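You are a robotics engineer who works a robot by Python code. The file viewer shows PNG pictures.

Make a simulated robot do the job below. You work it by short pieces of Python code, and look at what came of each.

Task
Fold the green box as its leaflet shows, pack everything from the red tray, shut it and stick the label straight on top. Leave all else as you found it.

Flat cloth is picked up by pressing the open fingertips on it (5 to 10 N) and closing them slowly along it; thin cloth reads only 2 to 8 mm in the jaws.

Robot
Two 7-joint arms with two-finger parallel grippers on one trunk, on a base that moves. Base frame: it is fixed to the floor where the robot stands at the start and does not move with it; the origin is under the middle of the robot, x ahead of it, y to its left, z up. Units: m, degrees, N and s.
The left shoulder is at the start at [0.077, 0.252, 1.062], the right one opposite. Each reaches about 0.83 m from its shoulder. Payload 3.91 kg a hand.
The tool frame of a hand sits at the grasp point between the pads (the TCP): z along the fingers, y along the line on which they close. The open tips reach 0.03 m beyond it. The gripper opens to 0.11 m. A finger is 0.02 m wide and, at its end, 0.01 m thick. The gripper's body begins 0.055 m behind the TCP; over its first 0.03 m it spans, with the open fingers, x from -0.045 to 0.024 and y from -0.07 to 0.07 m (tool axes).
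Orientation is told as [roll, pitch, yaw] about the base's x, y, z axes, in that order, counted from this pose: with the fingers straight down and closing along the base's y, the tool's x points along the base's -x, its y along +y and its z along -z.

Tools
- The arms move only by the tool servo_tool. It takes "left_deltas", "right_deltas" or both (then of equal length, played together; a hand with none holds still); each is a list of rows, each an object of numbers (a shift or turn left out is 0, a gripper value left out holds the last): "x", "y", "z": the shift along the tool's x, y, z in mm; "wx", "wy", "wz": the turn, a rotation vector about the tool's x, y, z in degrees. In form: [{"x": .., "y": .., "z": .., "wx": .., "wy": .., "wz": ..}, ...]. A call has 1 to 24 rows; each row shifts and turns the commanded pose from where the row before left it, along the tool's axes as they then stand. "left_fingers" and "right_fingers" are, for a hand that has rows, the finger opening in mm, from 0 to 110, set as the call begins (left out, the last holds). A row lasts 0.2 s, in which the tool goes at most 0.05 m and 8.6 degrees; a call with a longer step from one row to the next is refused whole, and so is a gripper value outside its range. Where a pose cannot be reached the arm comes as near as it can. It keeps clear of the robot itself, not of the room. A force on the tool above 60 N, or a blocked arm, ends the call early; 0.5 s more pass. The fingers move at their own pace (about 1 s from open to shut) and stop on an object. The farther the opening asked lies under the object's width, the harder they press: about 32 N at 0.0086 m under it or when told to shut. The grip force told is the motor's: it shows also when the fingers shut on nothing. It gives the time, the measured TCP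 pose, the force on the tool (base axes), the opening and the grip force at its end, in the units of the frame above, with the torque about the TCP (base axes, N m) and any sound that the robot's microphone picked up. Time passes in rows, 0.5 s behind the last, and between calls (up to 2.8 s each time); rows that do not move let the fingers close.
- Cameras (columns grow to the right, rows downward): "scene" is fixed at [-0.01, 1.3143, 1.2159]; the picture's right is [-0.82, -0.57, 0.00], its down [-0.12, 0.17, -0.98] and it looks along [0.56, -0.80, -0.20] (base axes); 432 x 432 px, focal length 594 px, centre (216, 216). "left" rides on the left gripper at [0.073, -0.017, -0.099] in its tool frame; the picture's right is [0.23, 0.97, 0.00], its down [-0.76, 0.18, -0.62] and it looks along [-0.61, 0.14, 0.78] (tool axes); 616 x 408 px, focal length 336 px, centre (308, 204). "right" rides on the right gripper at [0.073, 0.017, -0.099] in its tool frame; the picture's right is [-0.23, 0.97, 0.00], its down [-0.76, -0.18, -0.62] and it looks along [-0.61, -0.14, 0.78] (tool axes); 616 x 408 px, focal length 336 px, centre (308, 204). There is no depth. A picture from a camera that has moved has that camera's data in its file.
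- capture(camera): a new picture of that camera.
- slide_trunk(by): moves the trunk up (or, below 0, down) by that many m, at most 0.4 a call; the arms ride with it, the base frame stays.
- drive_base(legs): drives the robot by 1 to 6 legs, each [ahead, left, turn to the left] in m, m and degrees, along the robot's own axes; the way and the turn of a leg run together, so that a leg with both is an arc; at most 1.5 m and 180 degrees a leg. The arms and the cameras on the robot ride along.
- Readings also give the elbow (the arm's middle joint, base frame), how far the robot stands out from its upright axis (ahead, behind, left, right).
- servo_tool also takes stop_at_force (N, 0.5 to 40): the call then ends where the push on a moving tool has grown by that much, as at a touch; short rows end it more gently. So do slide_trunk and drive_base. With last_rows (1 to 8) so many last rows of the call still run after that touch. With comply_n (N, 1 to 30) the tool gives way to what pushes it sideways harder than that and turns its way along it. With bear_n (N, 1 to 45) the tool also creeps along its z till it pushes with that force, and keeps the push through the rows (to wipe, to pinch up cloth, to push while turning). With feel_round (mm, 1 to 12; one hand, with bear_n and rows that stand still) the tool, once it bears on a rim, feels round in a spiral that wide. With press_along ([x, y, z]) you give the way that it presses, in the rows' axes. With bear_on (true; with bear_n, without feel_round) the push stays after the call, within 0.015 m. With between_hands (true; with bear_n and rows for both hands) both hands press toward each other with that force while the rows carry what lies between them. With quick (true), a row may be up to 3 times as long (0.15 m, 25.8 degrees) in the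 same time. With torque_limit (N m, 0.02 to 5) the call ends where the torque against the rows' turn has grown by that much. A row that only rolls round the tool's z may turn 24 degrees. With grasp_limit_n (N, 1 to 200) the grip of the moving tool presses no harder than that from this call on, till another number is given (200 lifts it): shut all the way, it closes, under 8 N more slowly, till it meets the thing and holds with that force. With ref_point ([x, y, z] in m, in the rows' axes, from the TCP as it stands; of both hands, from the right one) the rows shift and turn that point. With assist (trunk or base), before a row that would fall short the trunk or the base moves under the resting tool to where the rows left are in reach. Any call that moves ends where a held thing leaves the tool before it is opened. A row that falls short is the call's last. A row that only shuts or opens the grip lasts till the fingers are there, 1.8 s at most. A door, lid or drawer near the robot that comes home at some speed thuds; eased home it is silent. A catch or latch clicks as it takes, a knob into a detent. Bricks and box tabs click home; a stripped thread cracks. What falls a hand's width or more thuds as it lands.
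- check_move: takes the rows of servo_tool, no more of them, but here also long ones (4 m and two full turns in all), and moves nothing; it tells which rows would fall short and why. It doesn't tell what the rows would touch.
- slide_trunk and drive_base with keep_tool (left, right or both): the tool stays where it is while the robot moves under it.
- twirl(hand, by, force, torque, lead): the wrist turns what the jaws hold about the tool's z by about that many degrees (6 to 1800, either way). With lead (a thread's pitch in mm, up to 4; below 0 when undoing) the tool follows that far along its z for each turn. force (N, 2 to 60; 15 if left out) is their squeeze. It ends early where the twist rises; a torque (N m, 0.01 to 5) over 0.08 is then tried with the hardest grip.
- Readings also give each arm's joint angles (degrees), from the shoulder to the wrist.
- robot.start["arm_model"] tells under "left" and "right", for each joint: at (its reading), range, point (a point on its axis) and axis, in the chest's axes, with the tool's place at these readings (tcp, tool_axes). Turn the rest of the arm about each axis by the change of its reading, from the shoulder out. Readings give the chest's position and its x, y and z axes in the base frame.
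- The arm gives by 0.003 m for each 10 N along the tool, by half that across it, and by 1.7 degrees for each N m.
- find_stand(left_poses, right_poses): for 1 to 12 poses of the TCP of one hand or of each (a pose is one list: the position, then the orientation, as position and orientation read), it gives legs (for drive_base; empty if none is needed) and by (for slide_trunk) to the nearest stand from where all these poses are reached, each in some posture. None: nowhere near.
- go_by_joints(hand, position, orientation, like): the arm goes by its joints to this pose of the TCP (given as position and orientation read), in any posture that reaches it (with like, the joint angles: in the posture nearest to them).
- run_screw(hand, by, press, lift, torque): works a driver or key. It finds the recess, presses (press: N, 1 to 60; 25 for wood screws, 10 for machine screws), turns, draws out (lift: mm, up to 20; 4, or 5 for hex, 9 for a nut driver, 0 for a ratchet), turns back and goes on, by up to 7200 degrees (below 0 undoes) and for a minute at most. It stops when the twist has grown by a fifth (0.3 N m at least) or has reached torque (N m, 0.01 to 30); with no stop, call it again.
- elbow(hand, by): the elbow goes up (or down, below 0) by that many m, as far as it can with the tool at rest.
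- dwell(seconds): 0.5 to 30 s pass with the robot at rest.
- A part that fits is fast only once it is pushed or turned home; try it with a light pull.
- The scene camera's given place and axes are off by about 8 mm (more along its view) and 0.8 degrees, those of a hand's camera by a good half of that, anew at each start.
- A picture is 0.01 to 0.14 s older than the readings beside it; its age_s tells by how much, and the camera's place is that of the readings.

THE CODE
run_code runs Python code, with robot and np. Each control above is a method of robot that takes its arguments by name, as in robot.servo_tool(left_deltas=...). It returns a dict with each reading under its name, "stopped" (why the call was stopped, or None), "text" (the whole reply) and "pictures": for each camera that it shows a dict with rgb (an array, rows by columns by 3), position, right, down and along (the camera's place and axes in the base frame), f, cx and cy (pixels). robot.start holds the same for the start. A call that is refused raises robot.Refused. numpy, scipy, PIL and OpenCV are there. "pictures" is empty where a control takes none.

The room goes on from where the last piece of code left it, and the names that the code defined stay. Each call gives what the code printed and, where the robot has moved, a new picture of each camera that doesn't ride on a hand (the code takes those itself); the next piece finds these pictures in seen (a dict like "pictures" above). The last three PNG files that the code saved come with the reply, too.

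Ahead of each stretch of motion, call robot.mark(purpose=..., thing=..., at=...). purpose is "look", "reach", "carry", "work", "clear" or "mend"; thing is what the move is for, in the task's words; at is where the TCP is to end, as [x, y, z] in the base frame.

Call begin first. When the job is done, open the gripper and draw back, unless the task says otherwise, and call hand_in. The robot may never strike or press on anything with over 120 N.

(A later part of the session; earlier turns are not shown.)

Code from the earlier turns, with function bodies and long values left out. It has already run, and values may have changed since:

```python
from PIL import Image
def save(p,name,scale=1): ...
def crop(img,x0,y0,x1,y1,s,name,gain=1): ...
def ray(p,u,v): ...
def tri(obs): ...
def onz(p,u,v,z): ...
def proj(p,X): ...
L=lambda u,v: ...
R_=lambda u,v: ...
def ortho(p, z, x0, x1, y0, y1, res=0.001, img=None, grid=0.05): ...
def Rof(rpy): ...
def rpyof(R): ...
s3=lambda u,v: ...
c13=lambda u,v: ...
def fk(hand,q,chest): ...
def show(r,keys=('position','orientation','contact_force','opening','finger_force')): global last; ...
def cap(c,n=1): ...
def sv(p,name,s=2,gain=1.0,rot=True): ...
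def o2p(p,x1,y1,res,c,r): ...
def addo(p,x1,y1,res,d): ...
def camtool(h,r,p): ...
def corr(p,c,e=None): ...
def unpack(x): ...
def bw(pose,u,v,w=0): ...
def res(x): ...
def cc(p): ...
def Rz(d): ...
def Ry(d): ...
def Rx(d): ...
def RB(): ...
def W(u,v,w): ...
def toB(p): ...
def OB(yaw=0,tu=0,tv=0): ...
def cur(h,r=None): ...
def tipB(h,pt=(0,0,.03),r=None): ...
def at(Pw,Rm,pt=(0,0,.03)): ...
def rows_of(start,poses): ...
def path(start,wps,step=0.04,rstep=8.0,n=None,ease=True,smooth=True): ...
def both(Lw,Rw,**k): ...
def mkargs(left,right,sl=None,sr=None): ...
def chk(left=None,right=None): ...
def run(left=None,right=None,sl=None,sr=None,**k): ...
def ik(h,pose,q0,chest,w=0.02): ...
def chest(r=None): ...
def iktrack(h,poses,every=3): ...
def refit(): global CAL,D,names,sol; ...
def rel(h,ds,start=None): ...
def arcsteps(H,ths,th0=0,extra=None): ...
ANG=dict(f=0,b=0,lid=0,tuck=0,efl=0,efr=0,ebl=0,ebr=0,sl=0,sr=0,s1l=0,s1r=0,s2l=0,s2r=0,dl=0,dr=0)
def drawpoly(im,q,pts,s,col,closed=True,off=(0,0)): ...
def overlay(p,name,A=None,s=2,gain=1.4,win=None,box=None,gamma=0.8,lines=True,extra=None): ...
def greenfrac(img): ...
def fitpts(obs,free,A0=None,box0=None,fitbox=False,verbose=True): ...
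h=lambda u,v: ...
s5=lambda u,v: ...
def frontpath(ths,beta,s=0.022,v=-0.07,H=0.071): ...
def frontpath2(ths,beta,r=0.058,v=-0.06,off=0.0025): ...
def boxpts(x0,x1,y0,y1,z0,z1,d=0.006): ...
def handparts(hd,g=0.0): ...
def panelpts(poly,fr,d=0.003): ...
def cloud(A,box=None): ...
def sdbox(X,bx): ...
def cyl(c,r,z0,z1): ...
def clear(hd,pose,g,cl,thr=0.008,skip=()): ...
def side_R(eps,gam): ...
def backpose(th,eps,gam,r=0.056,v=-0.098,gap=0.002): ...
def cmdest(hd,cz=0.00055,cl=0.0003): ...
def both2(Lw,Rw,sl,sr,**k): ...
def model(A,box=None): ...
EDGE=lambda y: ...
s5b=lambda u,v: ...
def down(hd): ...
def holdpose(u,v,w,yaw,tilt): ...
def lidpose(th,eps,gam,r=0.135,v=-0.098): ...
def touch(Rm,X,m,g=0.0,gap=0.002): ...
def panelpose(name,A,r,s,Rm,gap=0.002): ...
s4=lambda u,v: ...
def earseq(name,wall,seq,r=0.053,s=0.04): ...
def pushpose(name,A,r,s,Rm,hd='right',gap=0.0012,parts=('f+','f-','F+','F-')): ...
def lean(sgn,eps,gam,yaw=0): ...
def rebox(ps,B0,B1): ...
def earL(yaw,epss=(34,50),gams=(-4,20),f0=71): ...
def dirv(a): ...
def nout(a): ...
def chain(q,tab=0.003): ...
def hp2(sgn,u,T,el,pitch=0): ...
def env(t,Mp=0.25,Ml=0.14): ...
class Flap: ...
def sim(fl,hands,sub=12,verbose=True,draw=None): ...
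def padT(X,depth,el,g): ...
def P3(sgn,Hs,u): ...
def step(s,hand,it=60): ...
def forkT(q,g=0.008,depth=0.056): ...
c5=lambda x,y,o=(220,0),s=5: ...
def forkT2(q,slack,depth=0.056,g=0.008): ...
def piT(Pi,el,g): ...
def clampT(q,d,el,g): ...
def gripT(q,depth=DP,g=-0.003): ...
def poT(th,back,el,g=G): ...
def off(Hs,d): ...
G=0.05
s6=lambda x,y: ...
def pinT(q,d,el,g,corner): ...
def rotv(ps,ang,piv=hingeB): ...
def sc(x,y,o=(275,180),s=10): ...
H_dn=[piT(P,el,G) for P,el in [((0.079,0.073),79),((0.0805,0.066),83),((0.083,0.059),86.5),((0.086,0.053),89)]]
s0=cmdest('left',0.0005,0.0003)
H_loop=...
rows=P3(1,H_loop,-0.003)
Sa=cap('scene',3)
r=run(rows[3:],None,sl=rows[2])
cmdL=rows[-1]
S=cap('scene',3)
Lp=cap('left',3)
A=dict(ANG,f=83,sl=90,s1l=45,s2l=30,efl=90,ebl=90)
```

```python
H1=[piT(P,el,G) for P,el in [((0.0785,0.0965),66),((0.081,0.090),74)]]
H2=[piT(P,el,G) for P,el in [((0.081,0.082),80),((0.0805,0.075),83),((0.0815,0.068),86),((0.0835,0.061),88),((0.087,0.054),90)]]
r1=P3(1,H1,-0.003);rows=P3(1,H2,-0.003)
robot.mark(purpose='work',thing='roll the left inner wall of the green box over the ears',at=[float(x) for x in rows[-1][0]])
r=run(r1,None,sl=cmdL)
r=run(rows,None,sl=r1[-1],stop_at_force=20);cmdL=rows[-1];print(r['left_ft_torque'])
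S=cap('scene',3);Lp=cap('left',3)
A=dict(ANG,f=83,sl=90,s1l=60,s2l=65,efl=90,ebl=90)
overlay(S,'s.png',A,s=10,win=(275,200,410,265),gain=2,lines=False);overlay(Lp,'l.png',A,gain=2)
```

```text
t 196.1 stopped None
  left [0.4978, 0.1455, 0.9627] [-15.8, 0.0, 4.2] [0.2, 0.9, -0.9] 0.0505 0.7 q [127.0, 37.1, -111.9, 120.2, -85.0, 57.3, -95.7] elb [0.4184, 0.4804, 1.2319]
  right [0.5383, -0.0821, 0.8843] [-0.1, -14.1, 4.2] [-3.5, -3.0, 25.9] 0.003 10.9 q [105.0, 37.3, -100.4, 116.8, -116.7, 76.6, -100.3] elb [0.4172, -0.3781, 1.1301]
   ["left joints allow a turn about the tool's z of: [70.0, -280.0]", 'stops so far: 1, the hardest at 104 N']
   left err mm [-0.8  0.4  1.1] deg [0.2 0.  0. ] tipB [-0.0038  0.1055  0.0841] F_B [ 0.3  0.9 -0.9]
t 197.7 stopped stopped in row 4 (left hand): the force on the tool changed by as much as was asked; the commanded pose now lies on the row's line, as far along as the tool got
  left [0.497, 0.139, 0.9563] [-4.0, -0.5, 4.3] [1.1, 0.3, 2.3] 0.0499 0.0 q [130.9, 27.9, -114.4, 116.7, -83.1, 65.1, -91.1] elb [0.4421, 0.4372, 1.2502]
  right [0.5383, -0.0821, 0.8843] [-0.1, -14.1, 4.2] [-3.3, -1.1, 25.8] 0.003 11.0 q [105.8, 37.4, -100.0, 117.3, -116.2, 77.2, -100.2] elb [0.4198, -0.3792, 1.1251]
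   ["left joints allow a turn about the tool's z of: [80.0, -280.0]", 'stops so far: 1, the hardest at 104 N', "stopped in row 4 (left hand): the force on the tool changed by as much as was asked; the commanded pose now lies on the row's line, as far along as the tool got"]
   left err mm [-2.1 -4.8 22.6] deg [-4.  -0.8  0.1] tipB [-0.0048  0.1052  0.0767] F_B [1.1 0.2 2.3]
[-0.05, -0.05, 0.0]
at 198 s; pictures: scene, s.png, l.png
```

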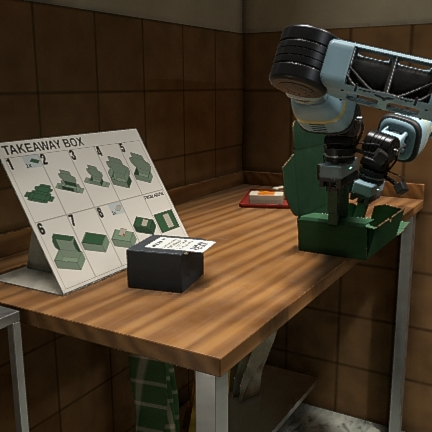

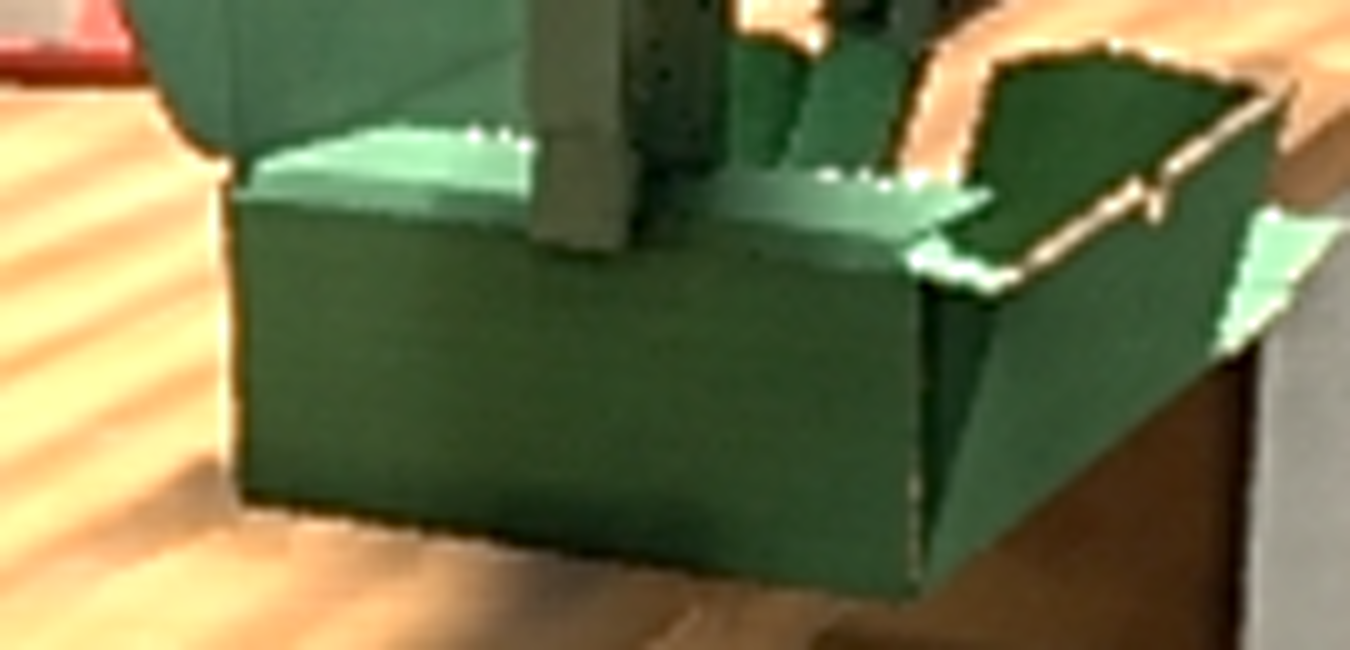

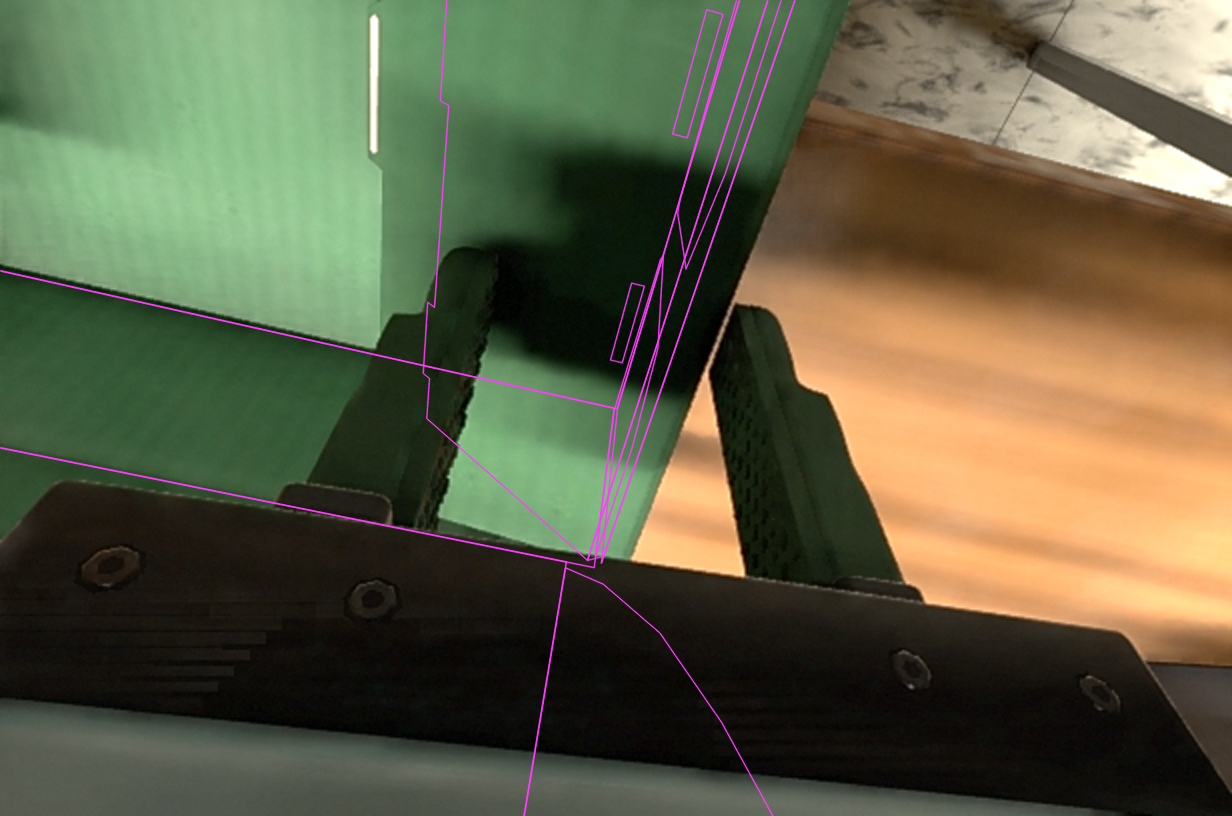

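```python
G=0.056
H1=[piT(P,el,G) for P,el in [((0.0755,0.078),83),((0.0725,0.0775),80)]]
H2=[piT(P,el,G) for P,el in [((0.0726,0.070),82),((0.0743,0.0625),85),((0.0773,0.0555),88),((0.0814,0.049),90)]]
r1=P3(1,H1,-0.004);rows=P3(1,H2,-0.004)
r=run(r1,None,left_fingers=56);print(r['left_ft_torque'])
Lp=cap('left',2);A=dict(ANG,f=81,sl=90,s1l=45,s2l=47,efl=90,ebl=90);overlay(Lp,'l0.png',A,gain=2)
S=cap('scene',3);overlay(S,'s.png',A,s=10,win=(275,200,410,265),gain=2,lines=False)
```

```text
t 198.5 stopped None
  left [0.4996, 0.1375, 0.9503] [-9.6, 0.1, 4.2] [-1.2, -0.5, 1.3] 0.0562 0.1 q [128.8, 31.3, -113.5, 117.6, -84.3, 61.0, -93.0] elb [0.4343, 0.4556, 1.2415]
  right [0.5383, -0.0821, 0.8843] [-0.1, -14.1, 4.2] [-2.9, -0.9, 25.5] 0.003 11.0 q [105.7, 37.4, -100.0, 117.3, -116.3, 77.1, -100.2] elb [0.4165, -0.3812, 1.126]
   ["left joints allow a turn about the tool's z of: [80.0, -280.0]", 'stops so far: 1, the hardest at 104 N']
   left err mm [ 1.4  0.3 -1.6] deg [0.4 0.1 0. ] tipB [-0.0026  0.1006  0.071 ] F_B [-1.2 -0.4  1.3]
[-0.02, -0.02, 0.0]
at 199 s; pictures: scene, l0.png, s.png
```

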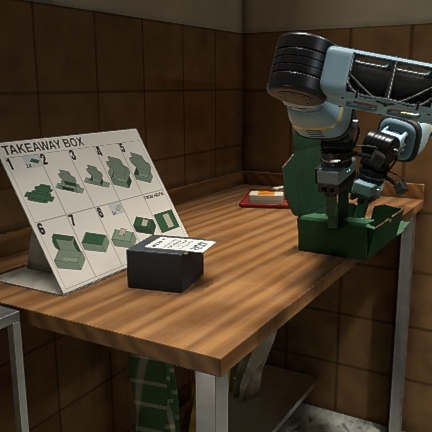

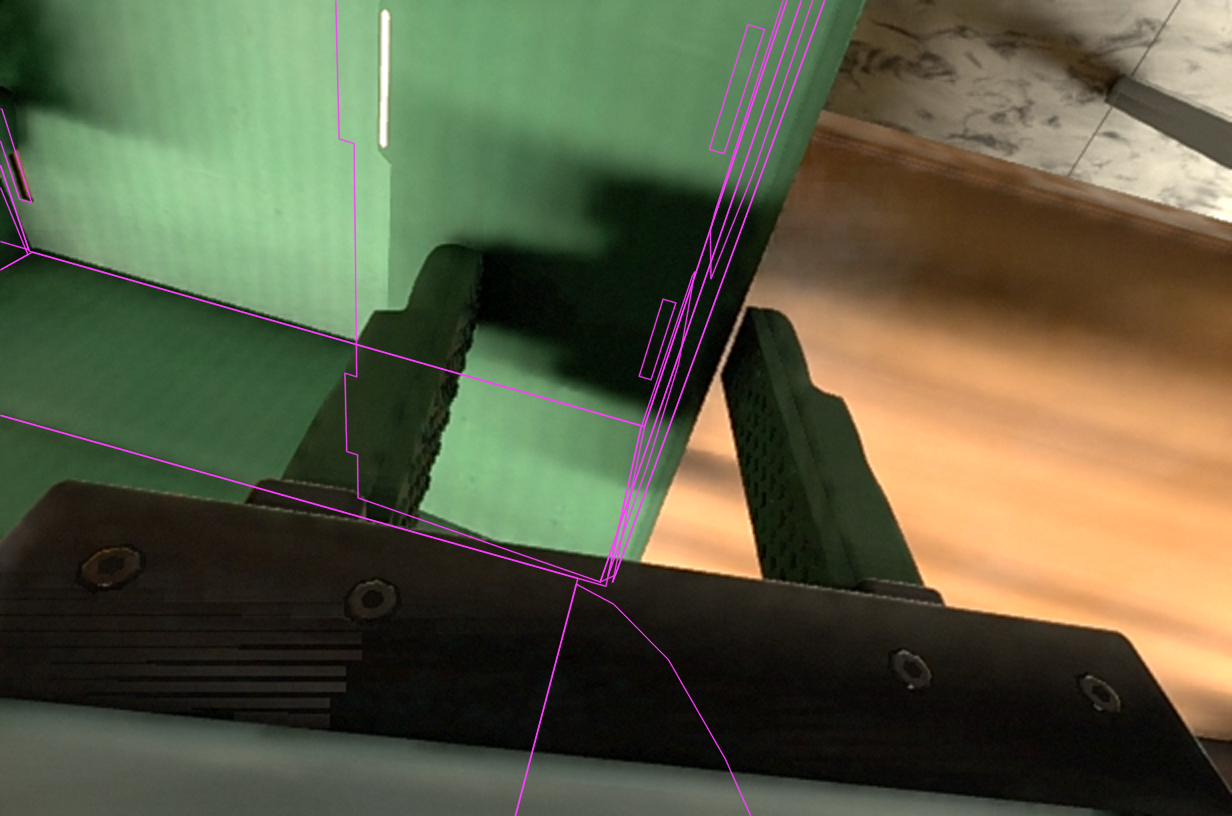

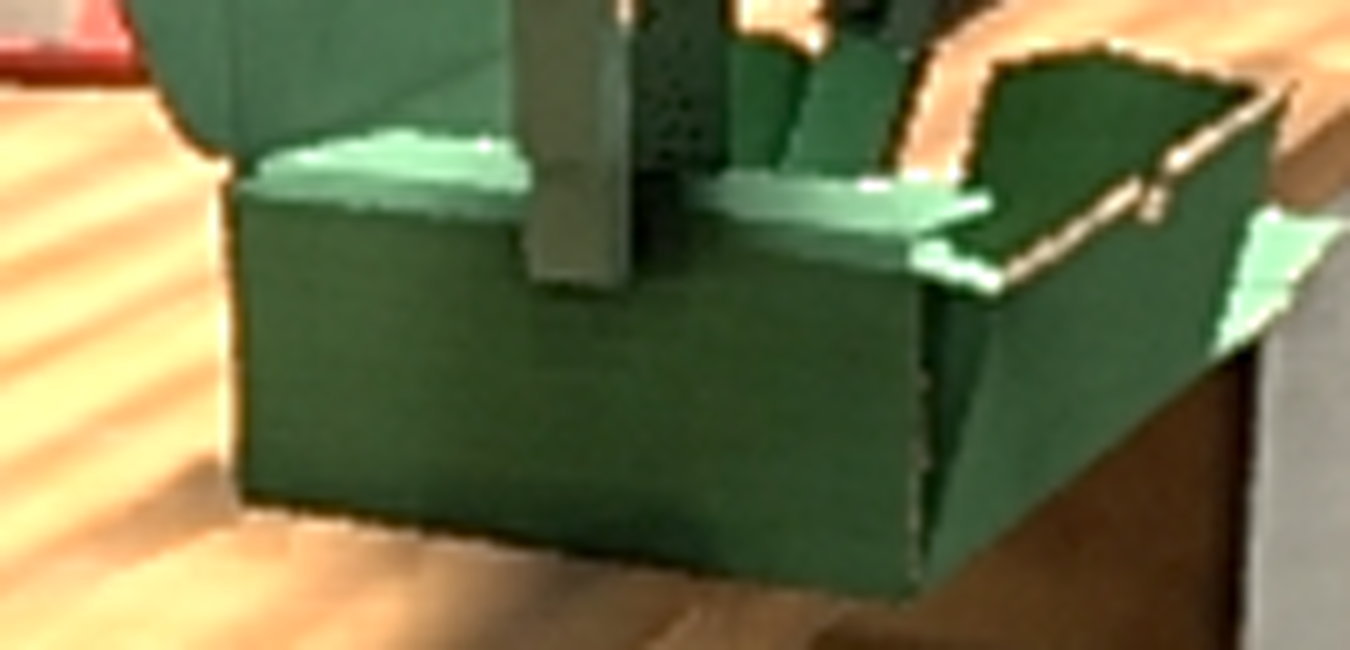

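```python
def poT2(P,el,g): return (np.array(P)-g/2*nout(el),el,g)
H2=[poT2(P,el,G) for P,el in [((0.1215,0.068),80),((0.1215,0.064),83),((0.1218,0.058),85),((0.122,0.052),87),((0.122,0.047),88)]]
print([np.round(T-g/2*nout(el),4) for T,el,g in H2])
rows=P3(1,H2,-0.003)
r=run(rows,None,stop_at_force=20);cmdL=rows[-1];print(r['left_ft_torque'])
S=cap('scene',3);Lp=cap('left',3)
A=dict(ANG,f=83,sl=90,s1l=55,s2l=65,efl=90,ebl=90)
overlay(S,'s.png',A,s=10,win=(275,200,410,265),gain=2,lines=False);overlay(Lp,'l.png',A,gain=2)
```

```text
[array([0.0664, 0.0777]), array([0.0659, 0.0708]), array([0.066 , 0.0629]), array([0.0661, 0.0549]), array([0.066, 0.049])]
t 200.4 stopped None
  left [0.5008, 0.1288, 0.934] [-2.4, -0.3, 4.1] [-0.3, 3.2, 10.9] 0.0567 1.9 q [128.0, 24.5, -115.1, 114.0, -85.0, 65.2, -90.1] elb [0.4484, 0.4175, 1.2392]
  right [0.5384, -0.0821, 0.8843] [-0.1, -14.1, 4.2] [-1.8, -2.4, 26.3] 0.003 10.2 q [105.7, 37.4, -100.0, 117.2, -116.3, 77.1, -100.3] elb [0.4163, -0.3767, 1.1271]
   ["left joints allow a turn about the tool's z of: [80.0, -280.0]", 'stops so far: 1, the hardest at 104 N']
   left err mm [1.  1.7 6.3] deg [-0.4 -0.3 -0.1] tipB [-0.0019  0.0955  0.0543] F_B [-0.1  3.2 10.9]
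[-0.11, 0.0, -0.03]
at 200 s; pictures: scene, s.png, l.png
```

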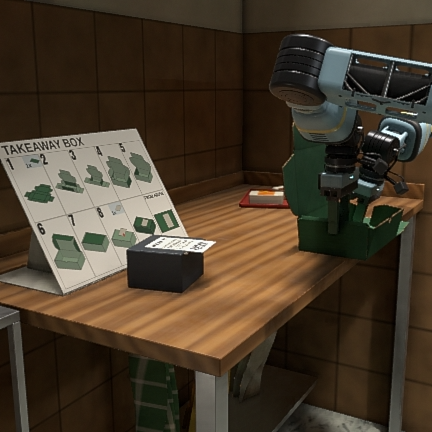

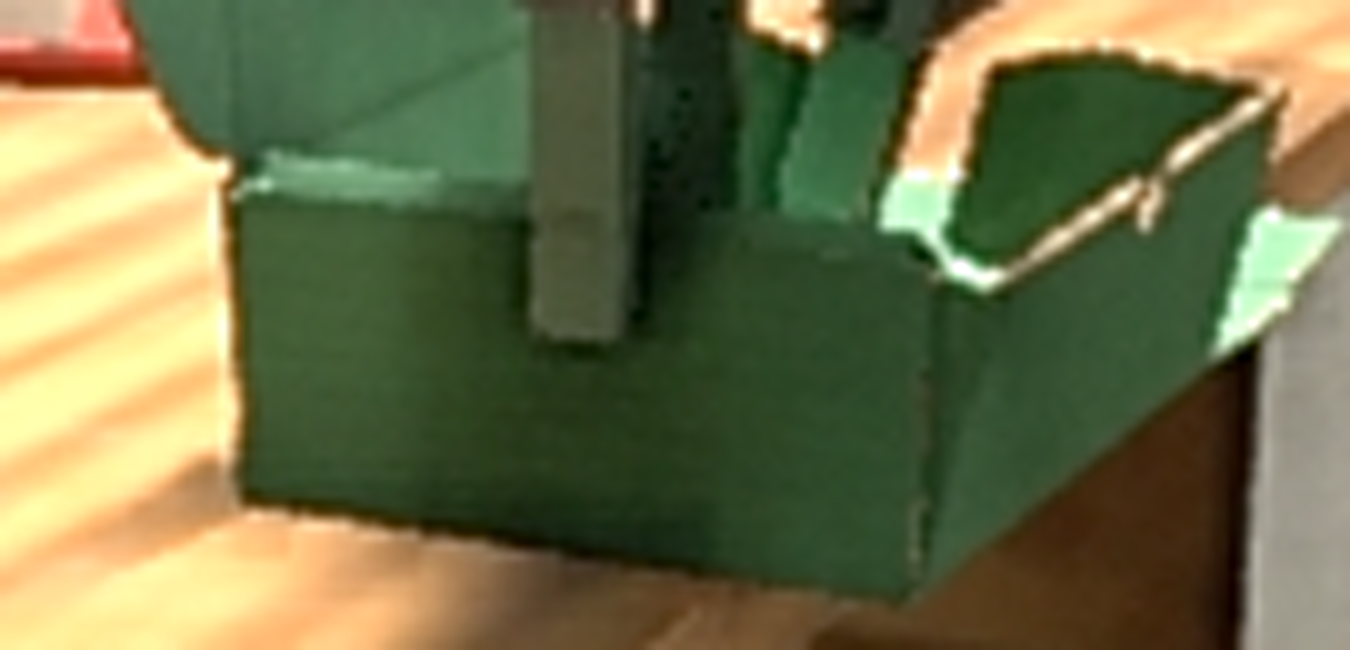

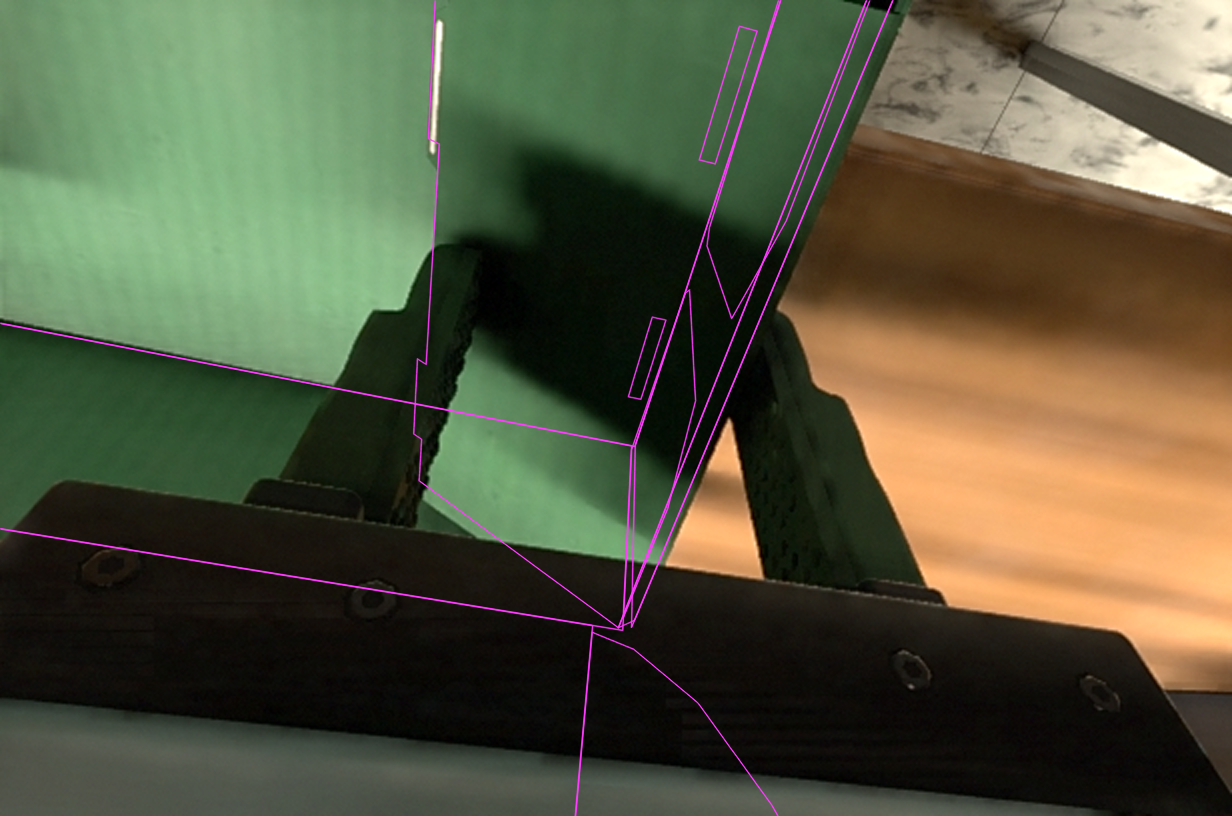

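```python
def stage(hd,sgn,g,Ps,start,u=-0.003,lim=200):
    rows=P3(sgn,[poT2(P,el,g) for P,el in Ps],u)
    kw={hd+'_fingers':g*1000,'grasp_limit_n':lim}
    r=run(rows,None,sl=start,**kw) if hd=='left' else run(None,rows,sr=start,**kw)
    print(r[hd+'_ft_torque']);return r,rows[-1]
robot.mark(purpose='work',thing='press the left inner wall of the green box out against the ears',at=[float(x) for x in W(0,0.117,0.06)])
r,cmdL=stage('left',1,0.041,[((0.1205,0.043),89),((0.1215,0.039),90)],cmdL)
if np.linalg.norm(r['left_contact_force'])<25 and not r['stopped']:
    r,cmdL=stage('left',1,0.027,[((0.1205,0.035),90),((0.1215,0.031),90)],cmdL)
S=cap('scene',3);Lp=cap('left',3)
A=dict(ANG,f=83,sl=90,s1l=65,s2l=85,efl=90,ebl=90)
overlay(S,'s.png',A,s=10,win=(275,200,410,265),gain=2,lines=False);overlay(Lp,'l.png',A,gain=2)
```

```text
t 201.9 stopped None
  left [0.5003, 0.1336, 0.9286] [-0.3, -0.2, 4.1] [-1.3, 3.1, 23.6] 0.0457 15.2 q [129.2, 23.5, -116.8, 113.6, -84.3, 65.6, -90.1] elb [0.4541, 0.4129, 1.2407]
  right [0.5384, -0.0821, 0.8843] [-0.1, -14.1, 4.2] [0.9, -0.9, 25.6] 0.003 11.0 q [106.0, 37.5, -99.8, 117.3, -116.1, 77.3, -100.3] elb [0.4169, -0.3788, 1.126]
   ["left joints allow a turn about the tool's z of: [80.0, -270.0]", 'stops so far: 1, the hardest at 104 N']
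   left err mm [0.8 0.6 9.9] deg [-0.3 -0.2 -0.1] tipB [-0.0021  0.1015  0.0489] F_B [-1.1  3.2 23.6]
[0.0, -0.01, 0.03]
t 203.0 stopped None
  left [0.5005, 0.1362, 0.9253] [-1.2, -0.4, 4.1] [0.5, 0.5, 30.9] 0.0397 28.6 q [128.7, 24.6, -117.2, 114.3, -85.4, 64.6, -90.1] elb [0.4474, 0.4196, 1.2364]
  right [0.5384, -0.0821, 0.8843] [-0.1, -14.1, 4.2] [1.2, -1.5, 26.0] 0.003 10.7 q [106.0, 37.4, -99.8, 117.2, -116.0, 77.3, -100.3] elb [0.4176, -0.3775, 1.1262]
   ["left joints allow a turn about the tool's z of: [80.0, -260.0]", 'stops so far: 1, the hardest at 104 N']
   left err mm [ 1.2 -3.8 14.6] deg [-1.2 -0.5 -0.1] tipB [-0.0016  0.1036  0.0456] F_B [ 0.5  0.5 30.9]
[-0.45, -0.01, 0.03]
at 205 s; pictures: scene, s.png, l.png
```

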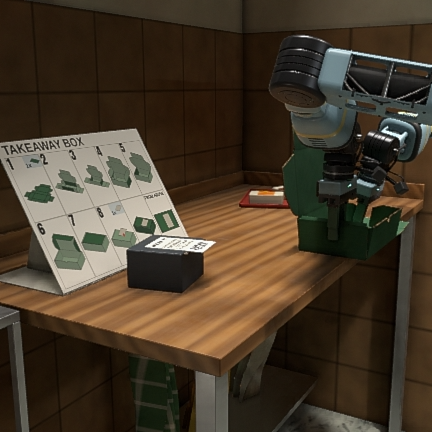

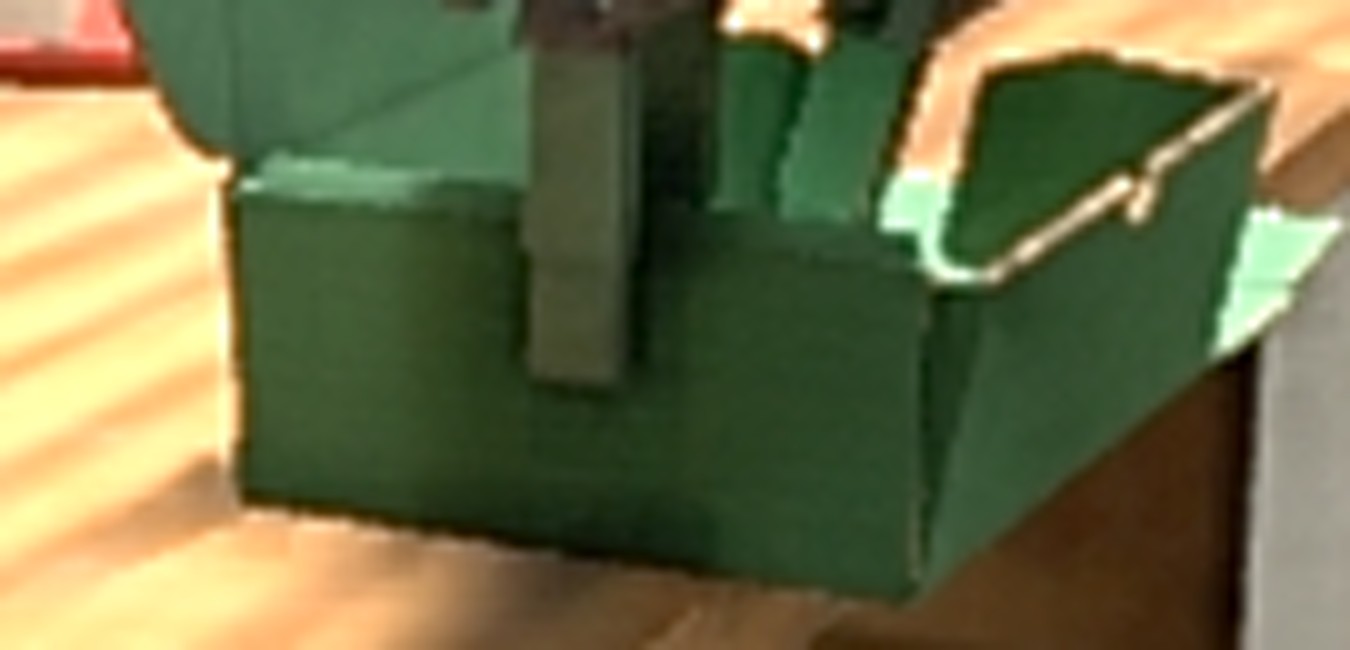

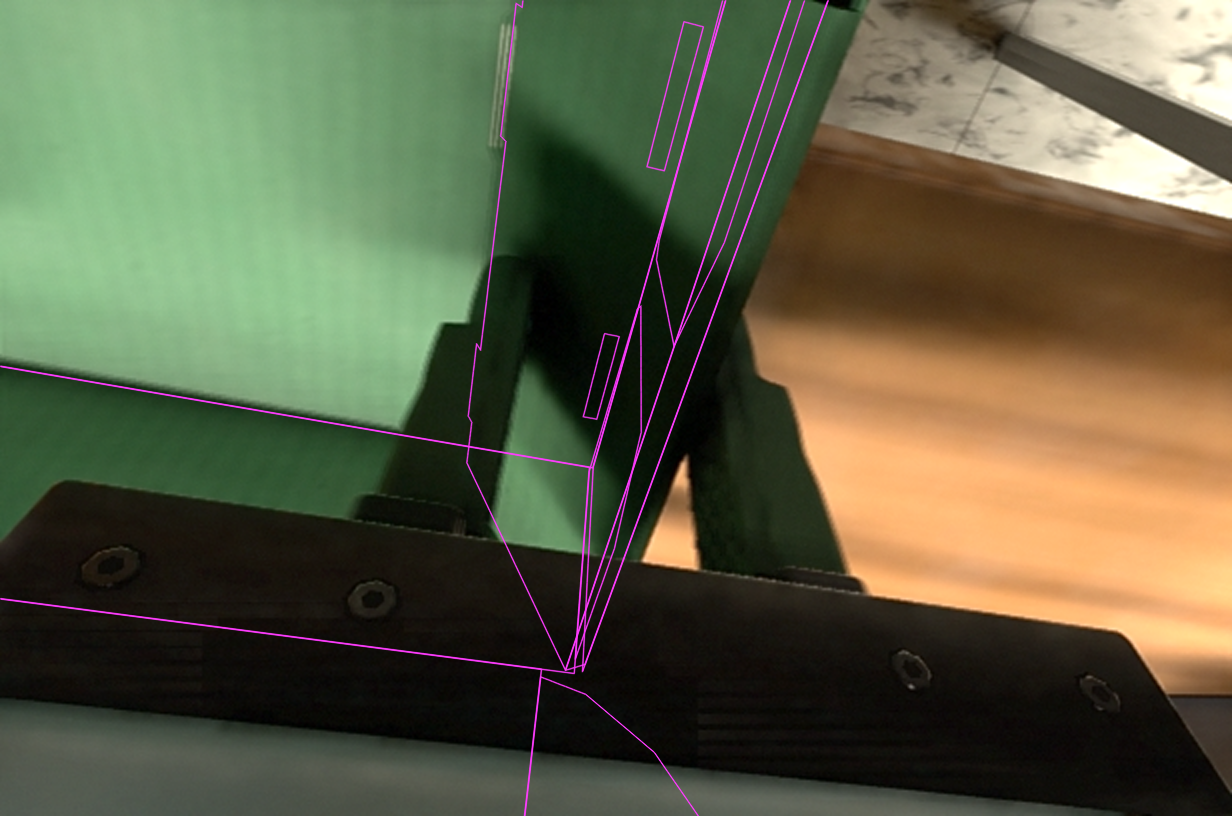

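```python
r=robot.dwell(seconds=1.5);show(r);print(tipB('left'),r['left_ft_torque'])
S=cap('scene',3);Lp=cap('left',2)
A=dict(ANG,f=84,sl=90,s1l=65,s2l=85,efl=90,ebl=90)
overlay(S,'s.png',A,s=10,win=(275,200,410,265),gain=2,lines=False);overlay(Lp,'l.png',A,gain=2.5)
```

```text
t 208.9 stopped None
  left [0.4996, 0.1425, 0.9116] [0.2, 0.0, 4.1] [1.5, 4.9, 4.8] 0.0277 4.3 q [127.9, 24.1, -118.3, 114.0, -86.5, 64.7, -89.7] elb [0.4509, 0.4175, 1.2333]
  right [0.5384, -0.0821, 0.8843] [-0.1, -14.1, 4.2] [-2.5, -3.2, 25.5] 0.003 11.1 q [106.0, 37.5, -99.8, 117.5, -116.1, 77.3, -100.2] elb [0.419, -0.3795, 1.126]
   ['stops so far: 1, the hardest at 104 N']
[-0.0022  0.1106  0.0319] [0.12, -0.02, 0.02]
at 209 s; pictures: scene, s.png, l.png
```

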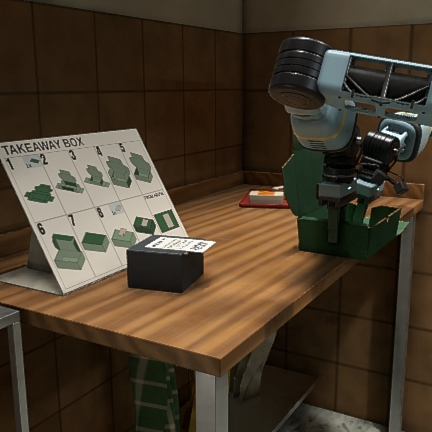

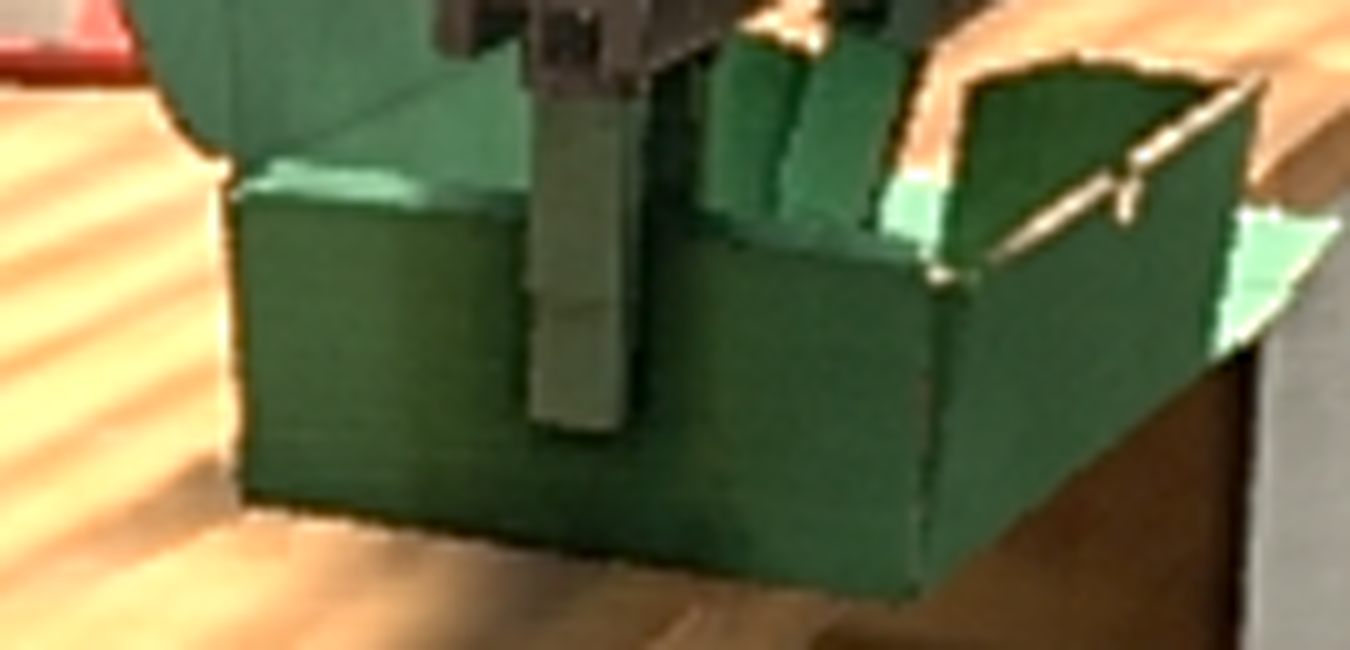

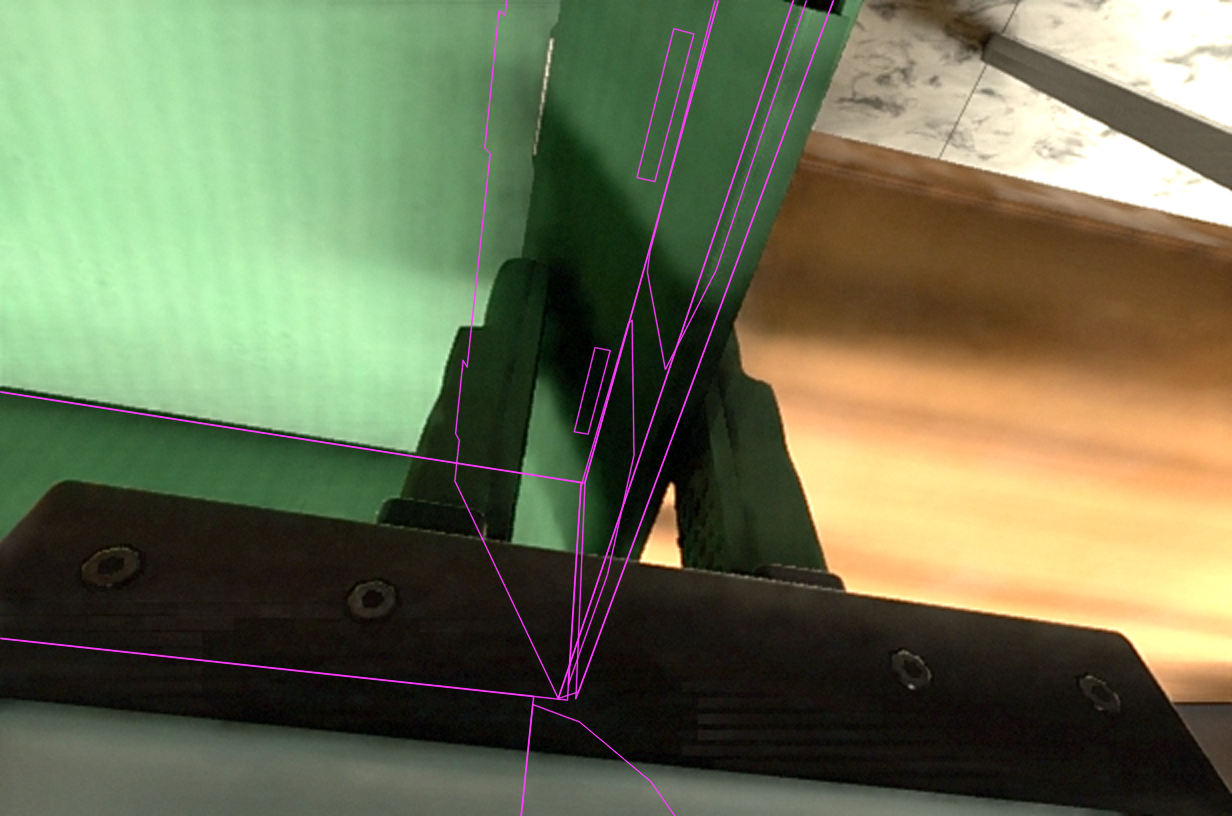

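```python
rows=P3(1,[(np.array([0.113,0.027]),90,0),(np.array([0.1165,0.023]),90,0),(np.array([0.117,0.021]),90,0),(np.array([0.117,0.021]),90,0)],-0.003)
robot.mark(purpose='work',thing='press the left inner wall of the green box out till its tabs click',at=[float(x) for x in rows[-1][0]])
r=run(rows,None,sl=cmdL,left_fingers=0);cmdL=rows[-1];print(r['text'])
S=cap('scene',3);Lp=cap('left',2)
A=dict(ANG,f=86,sl=90,s1l=90,s2l=90,efl=90,ebl=90)
overlay(S,'s.png',A,s=10,win=(275,200,410,265),gain=2,lines=False);overlay(Lp,'l.png',A,gain=2.5,lines=False)
```

```text
t 210.1 stopped None
  left [0.4971, 0.1511, 0.9081] [0.2, -0.1, 4.1] [-1.4, 10.6, 17.7] 0.0086 30.2 q [127.5, 25.5, -119.0, 114.8, -87.7, 64.4, -90.0] elb [0.4511, 0.4228, 1.2281]
  right [0.5384, -0.0821, 0.8843] [-0.1, -14.1, 4.2] [-1.1, -2.7, 26.6] 0.003 10.5 q [106.0, 37.6, -99.8, 117.4, -116.1, 77.3, -100.3] elb [0.419, -0.3795, 1.126]
   ["left joints allow a turn about the tool's z of: [80.0, -260.0]", 'stops so far: 1, the hardest at 104 N']
   left err mm [-1.1  2.3  7.4] deg [ 0.2 -0.1 -0.1] tipB [-0.004   0.1194  0.0284] F_B [-0.6 10.7 17.7]
time: 210.1
left_position: [0.4971, 0.1511, 0.9081]
left_orientation: [0.2, -0.1, 4.1]
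left_contact_force: [-1.4, 10.6, 17.7]
left_ft_torque: [0.13, -0.26, -0.05]
left_opening: 0.0086
left_finger_force: 30.2
left_joint angles: [127.5, 25.5, -119.0, 114.8, -87.7, 64.4, -90.0]
left_elbow: [0.4511, 0.4228, 1.2281]
right_position: [0.5384, -0.0821, 0.8843]
right_orientation: [-0.1, -14.1, 4.2]
right_contact_force: [-1.1, -2.7, 26.6]
right_still pressing with: 26
right_ft_torque: [0.05, 0.01, 0.0]
right_opening: 0.003
right_finger_force: 10.5
right_joint angles: [106.0, 37.6, -99.8, 117.4, -116.1, 77.3, -100.3]
right_elbow: [0.419, -0.3795, 1.126]
left joints allow a turn about the tool's z of: [80.0, -260.0]
trunk travel left (down, up): [-0.431, 0.083]
robot x, y, heading: [0.0878, 0.0523, -0.5]
stands out: [0.483, 0.28, 0.444, 0.498]
chest position: [0.121, 0.0543, 1.1766]
chest axes: [[0.9177, -0.005, -0.3972], [0.0051, 1.0, -0.0009], [0.3972, -0.0012, 0.9177]]
stops so far: 1, the hardest at 104 N
at 210 s; pictures: scene, s.png, l.png
```

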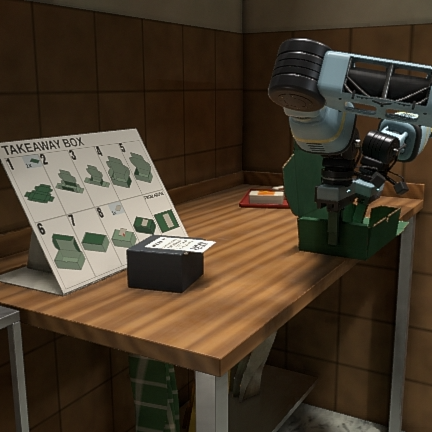

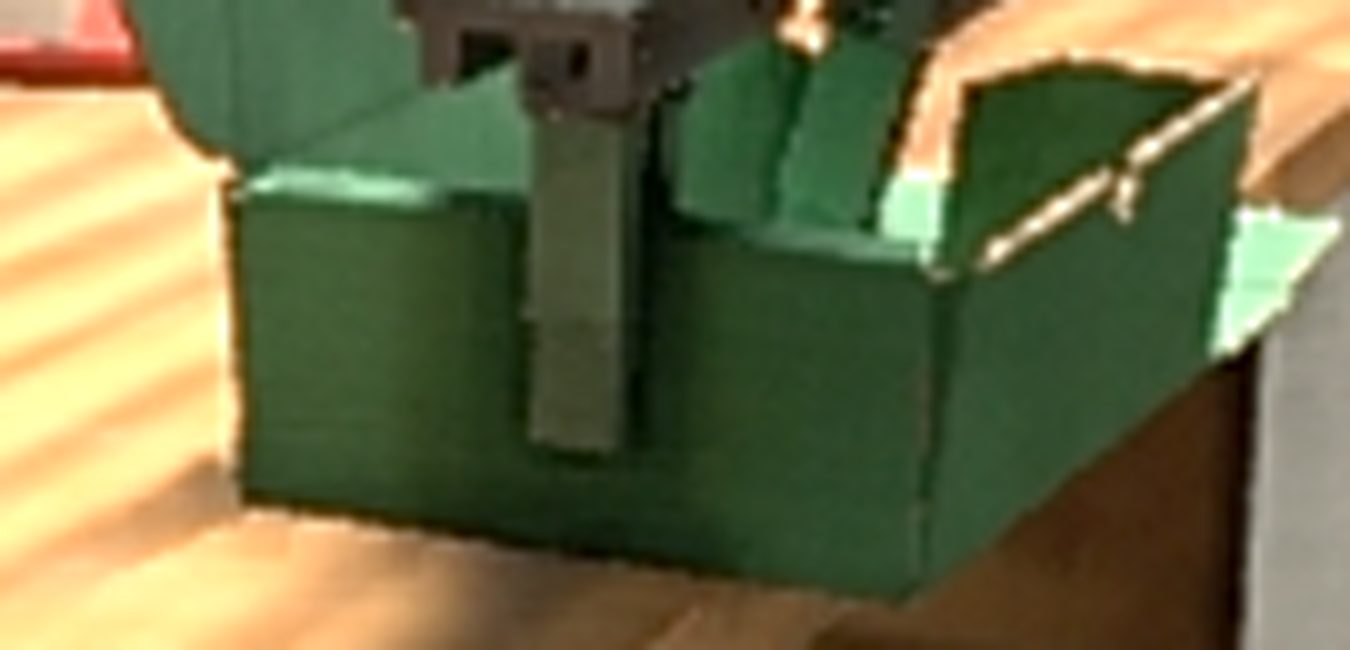

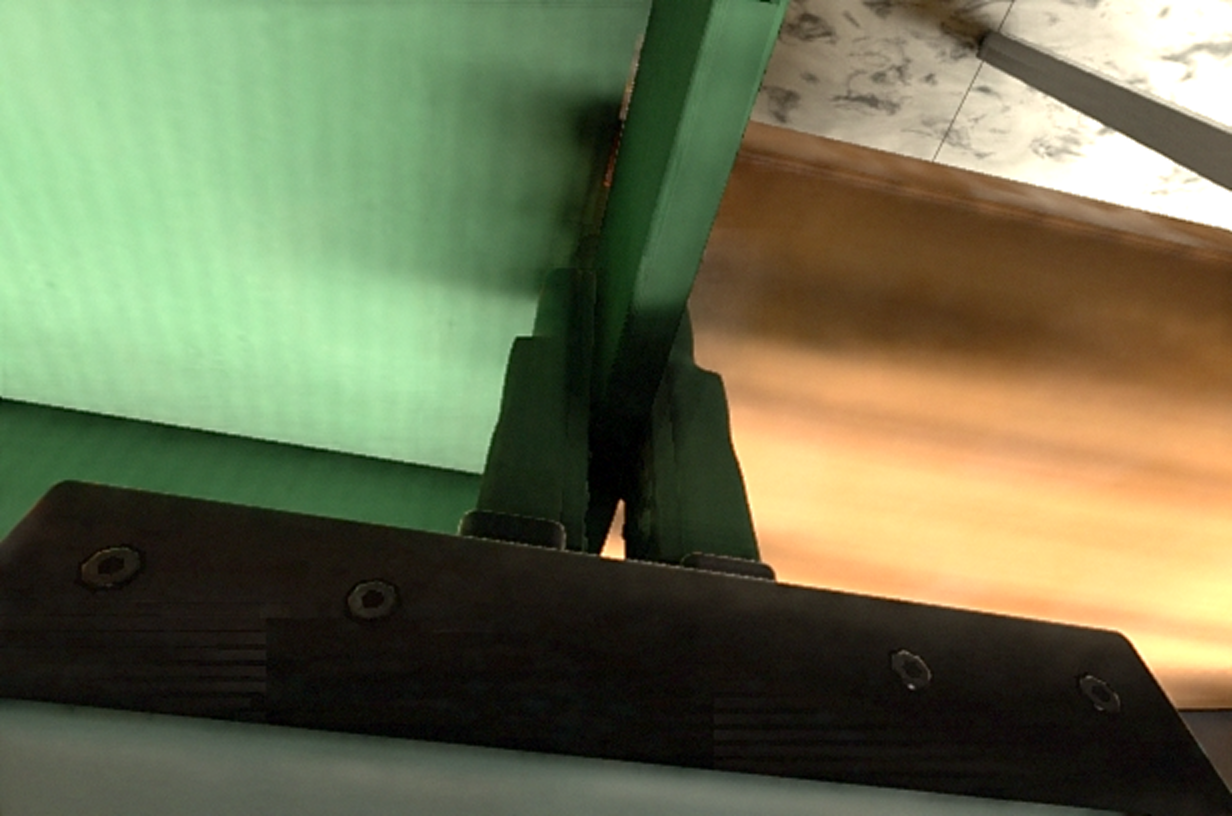

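```python
Lp=cap('left',8);S=cap('scene',8)
print(robot.capture(camera='left')['text'])
A=dict(ANG,f=86,sl=90,s1l=90,s2l=90,efl=90,ebl=90)
a_=overlay(Lp,None,A,s=8,win=(280,0,400,130),gain=3,lines=False,gamma=0.7)
overlay(Lp,'l.png',A,s=8,win=(270,0,420,130),gain=3,lines=False,gamma=0.7)
overlay(S,'s.png',A,s=16,win=(292,205,382,235),gain=2,lines=True)
```

```text
taken
at 210 s; pictures: l.png, s.png
```

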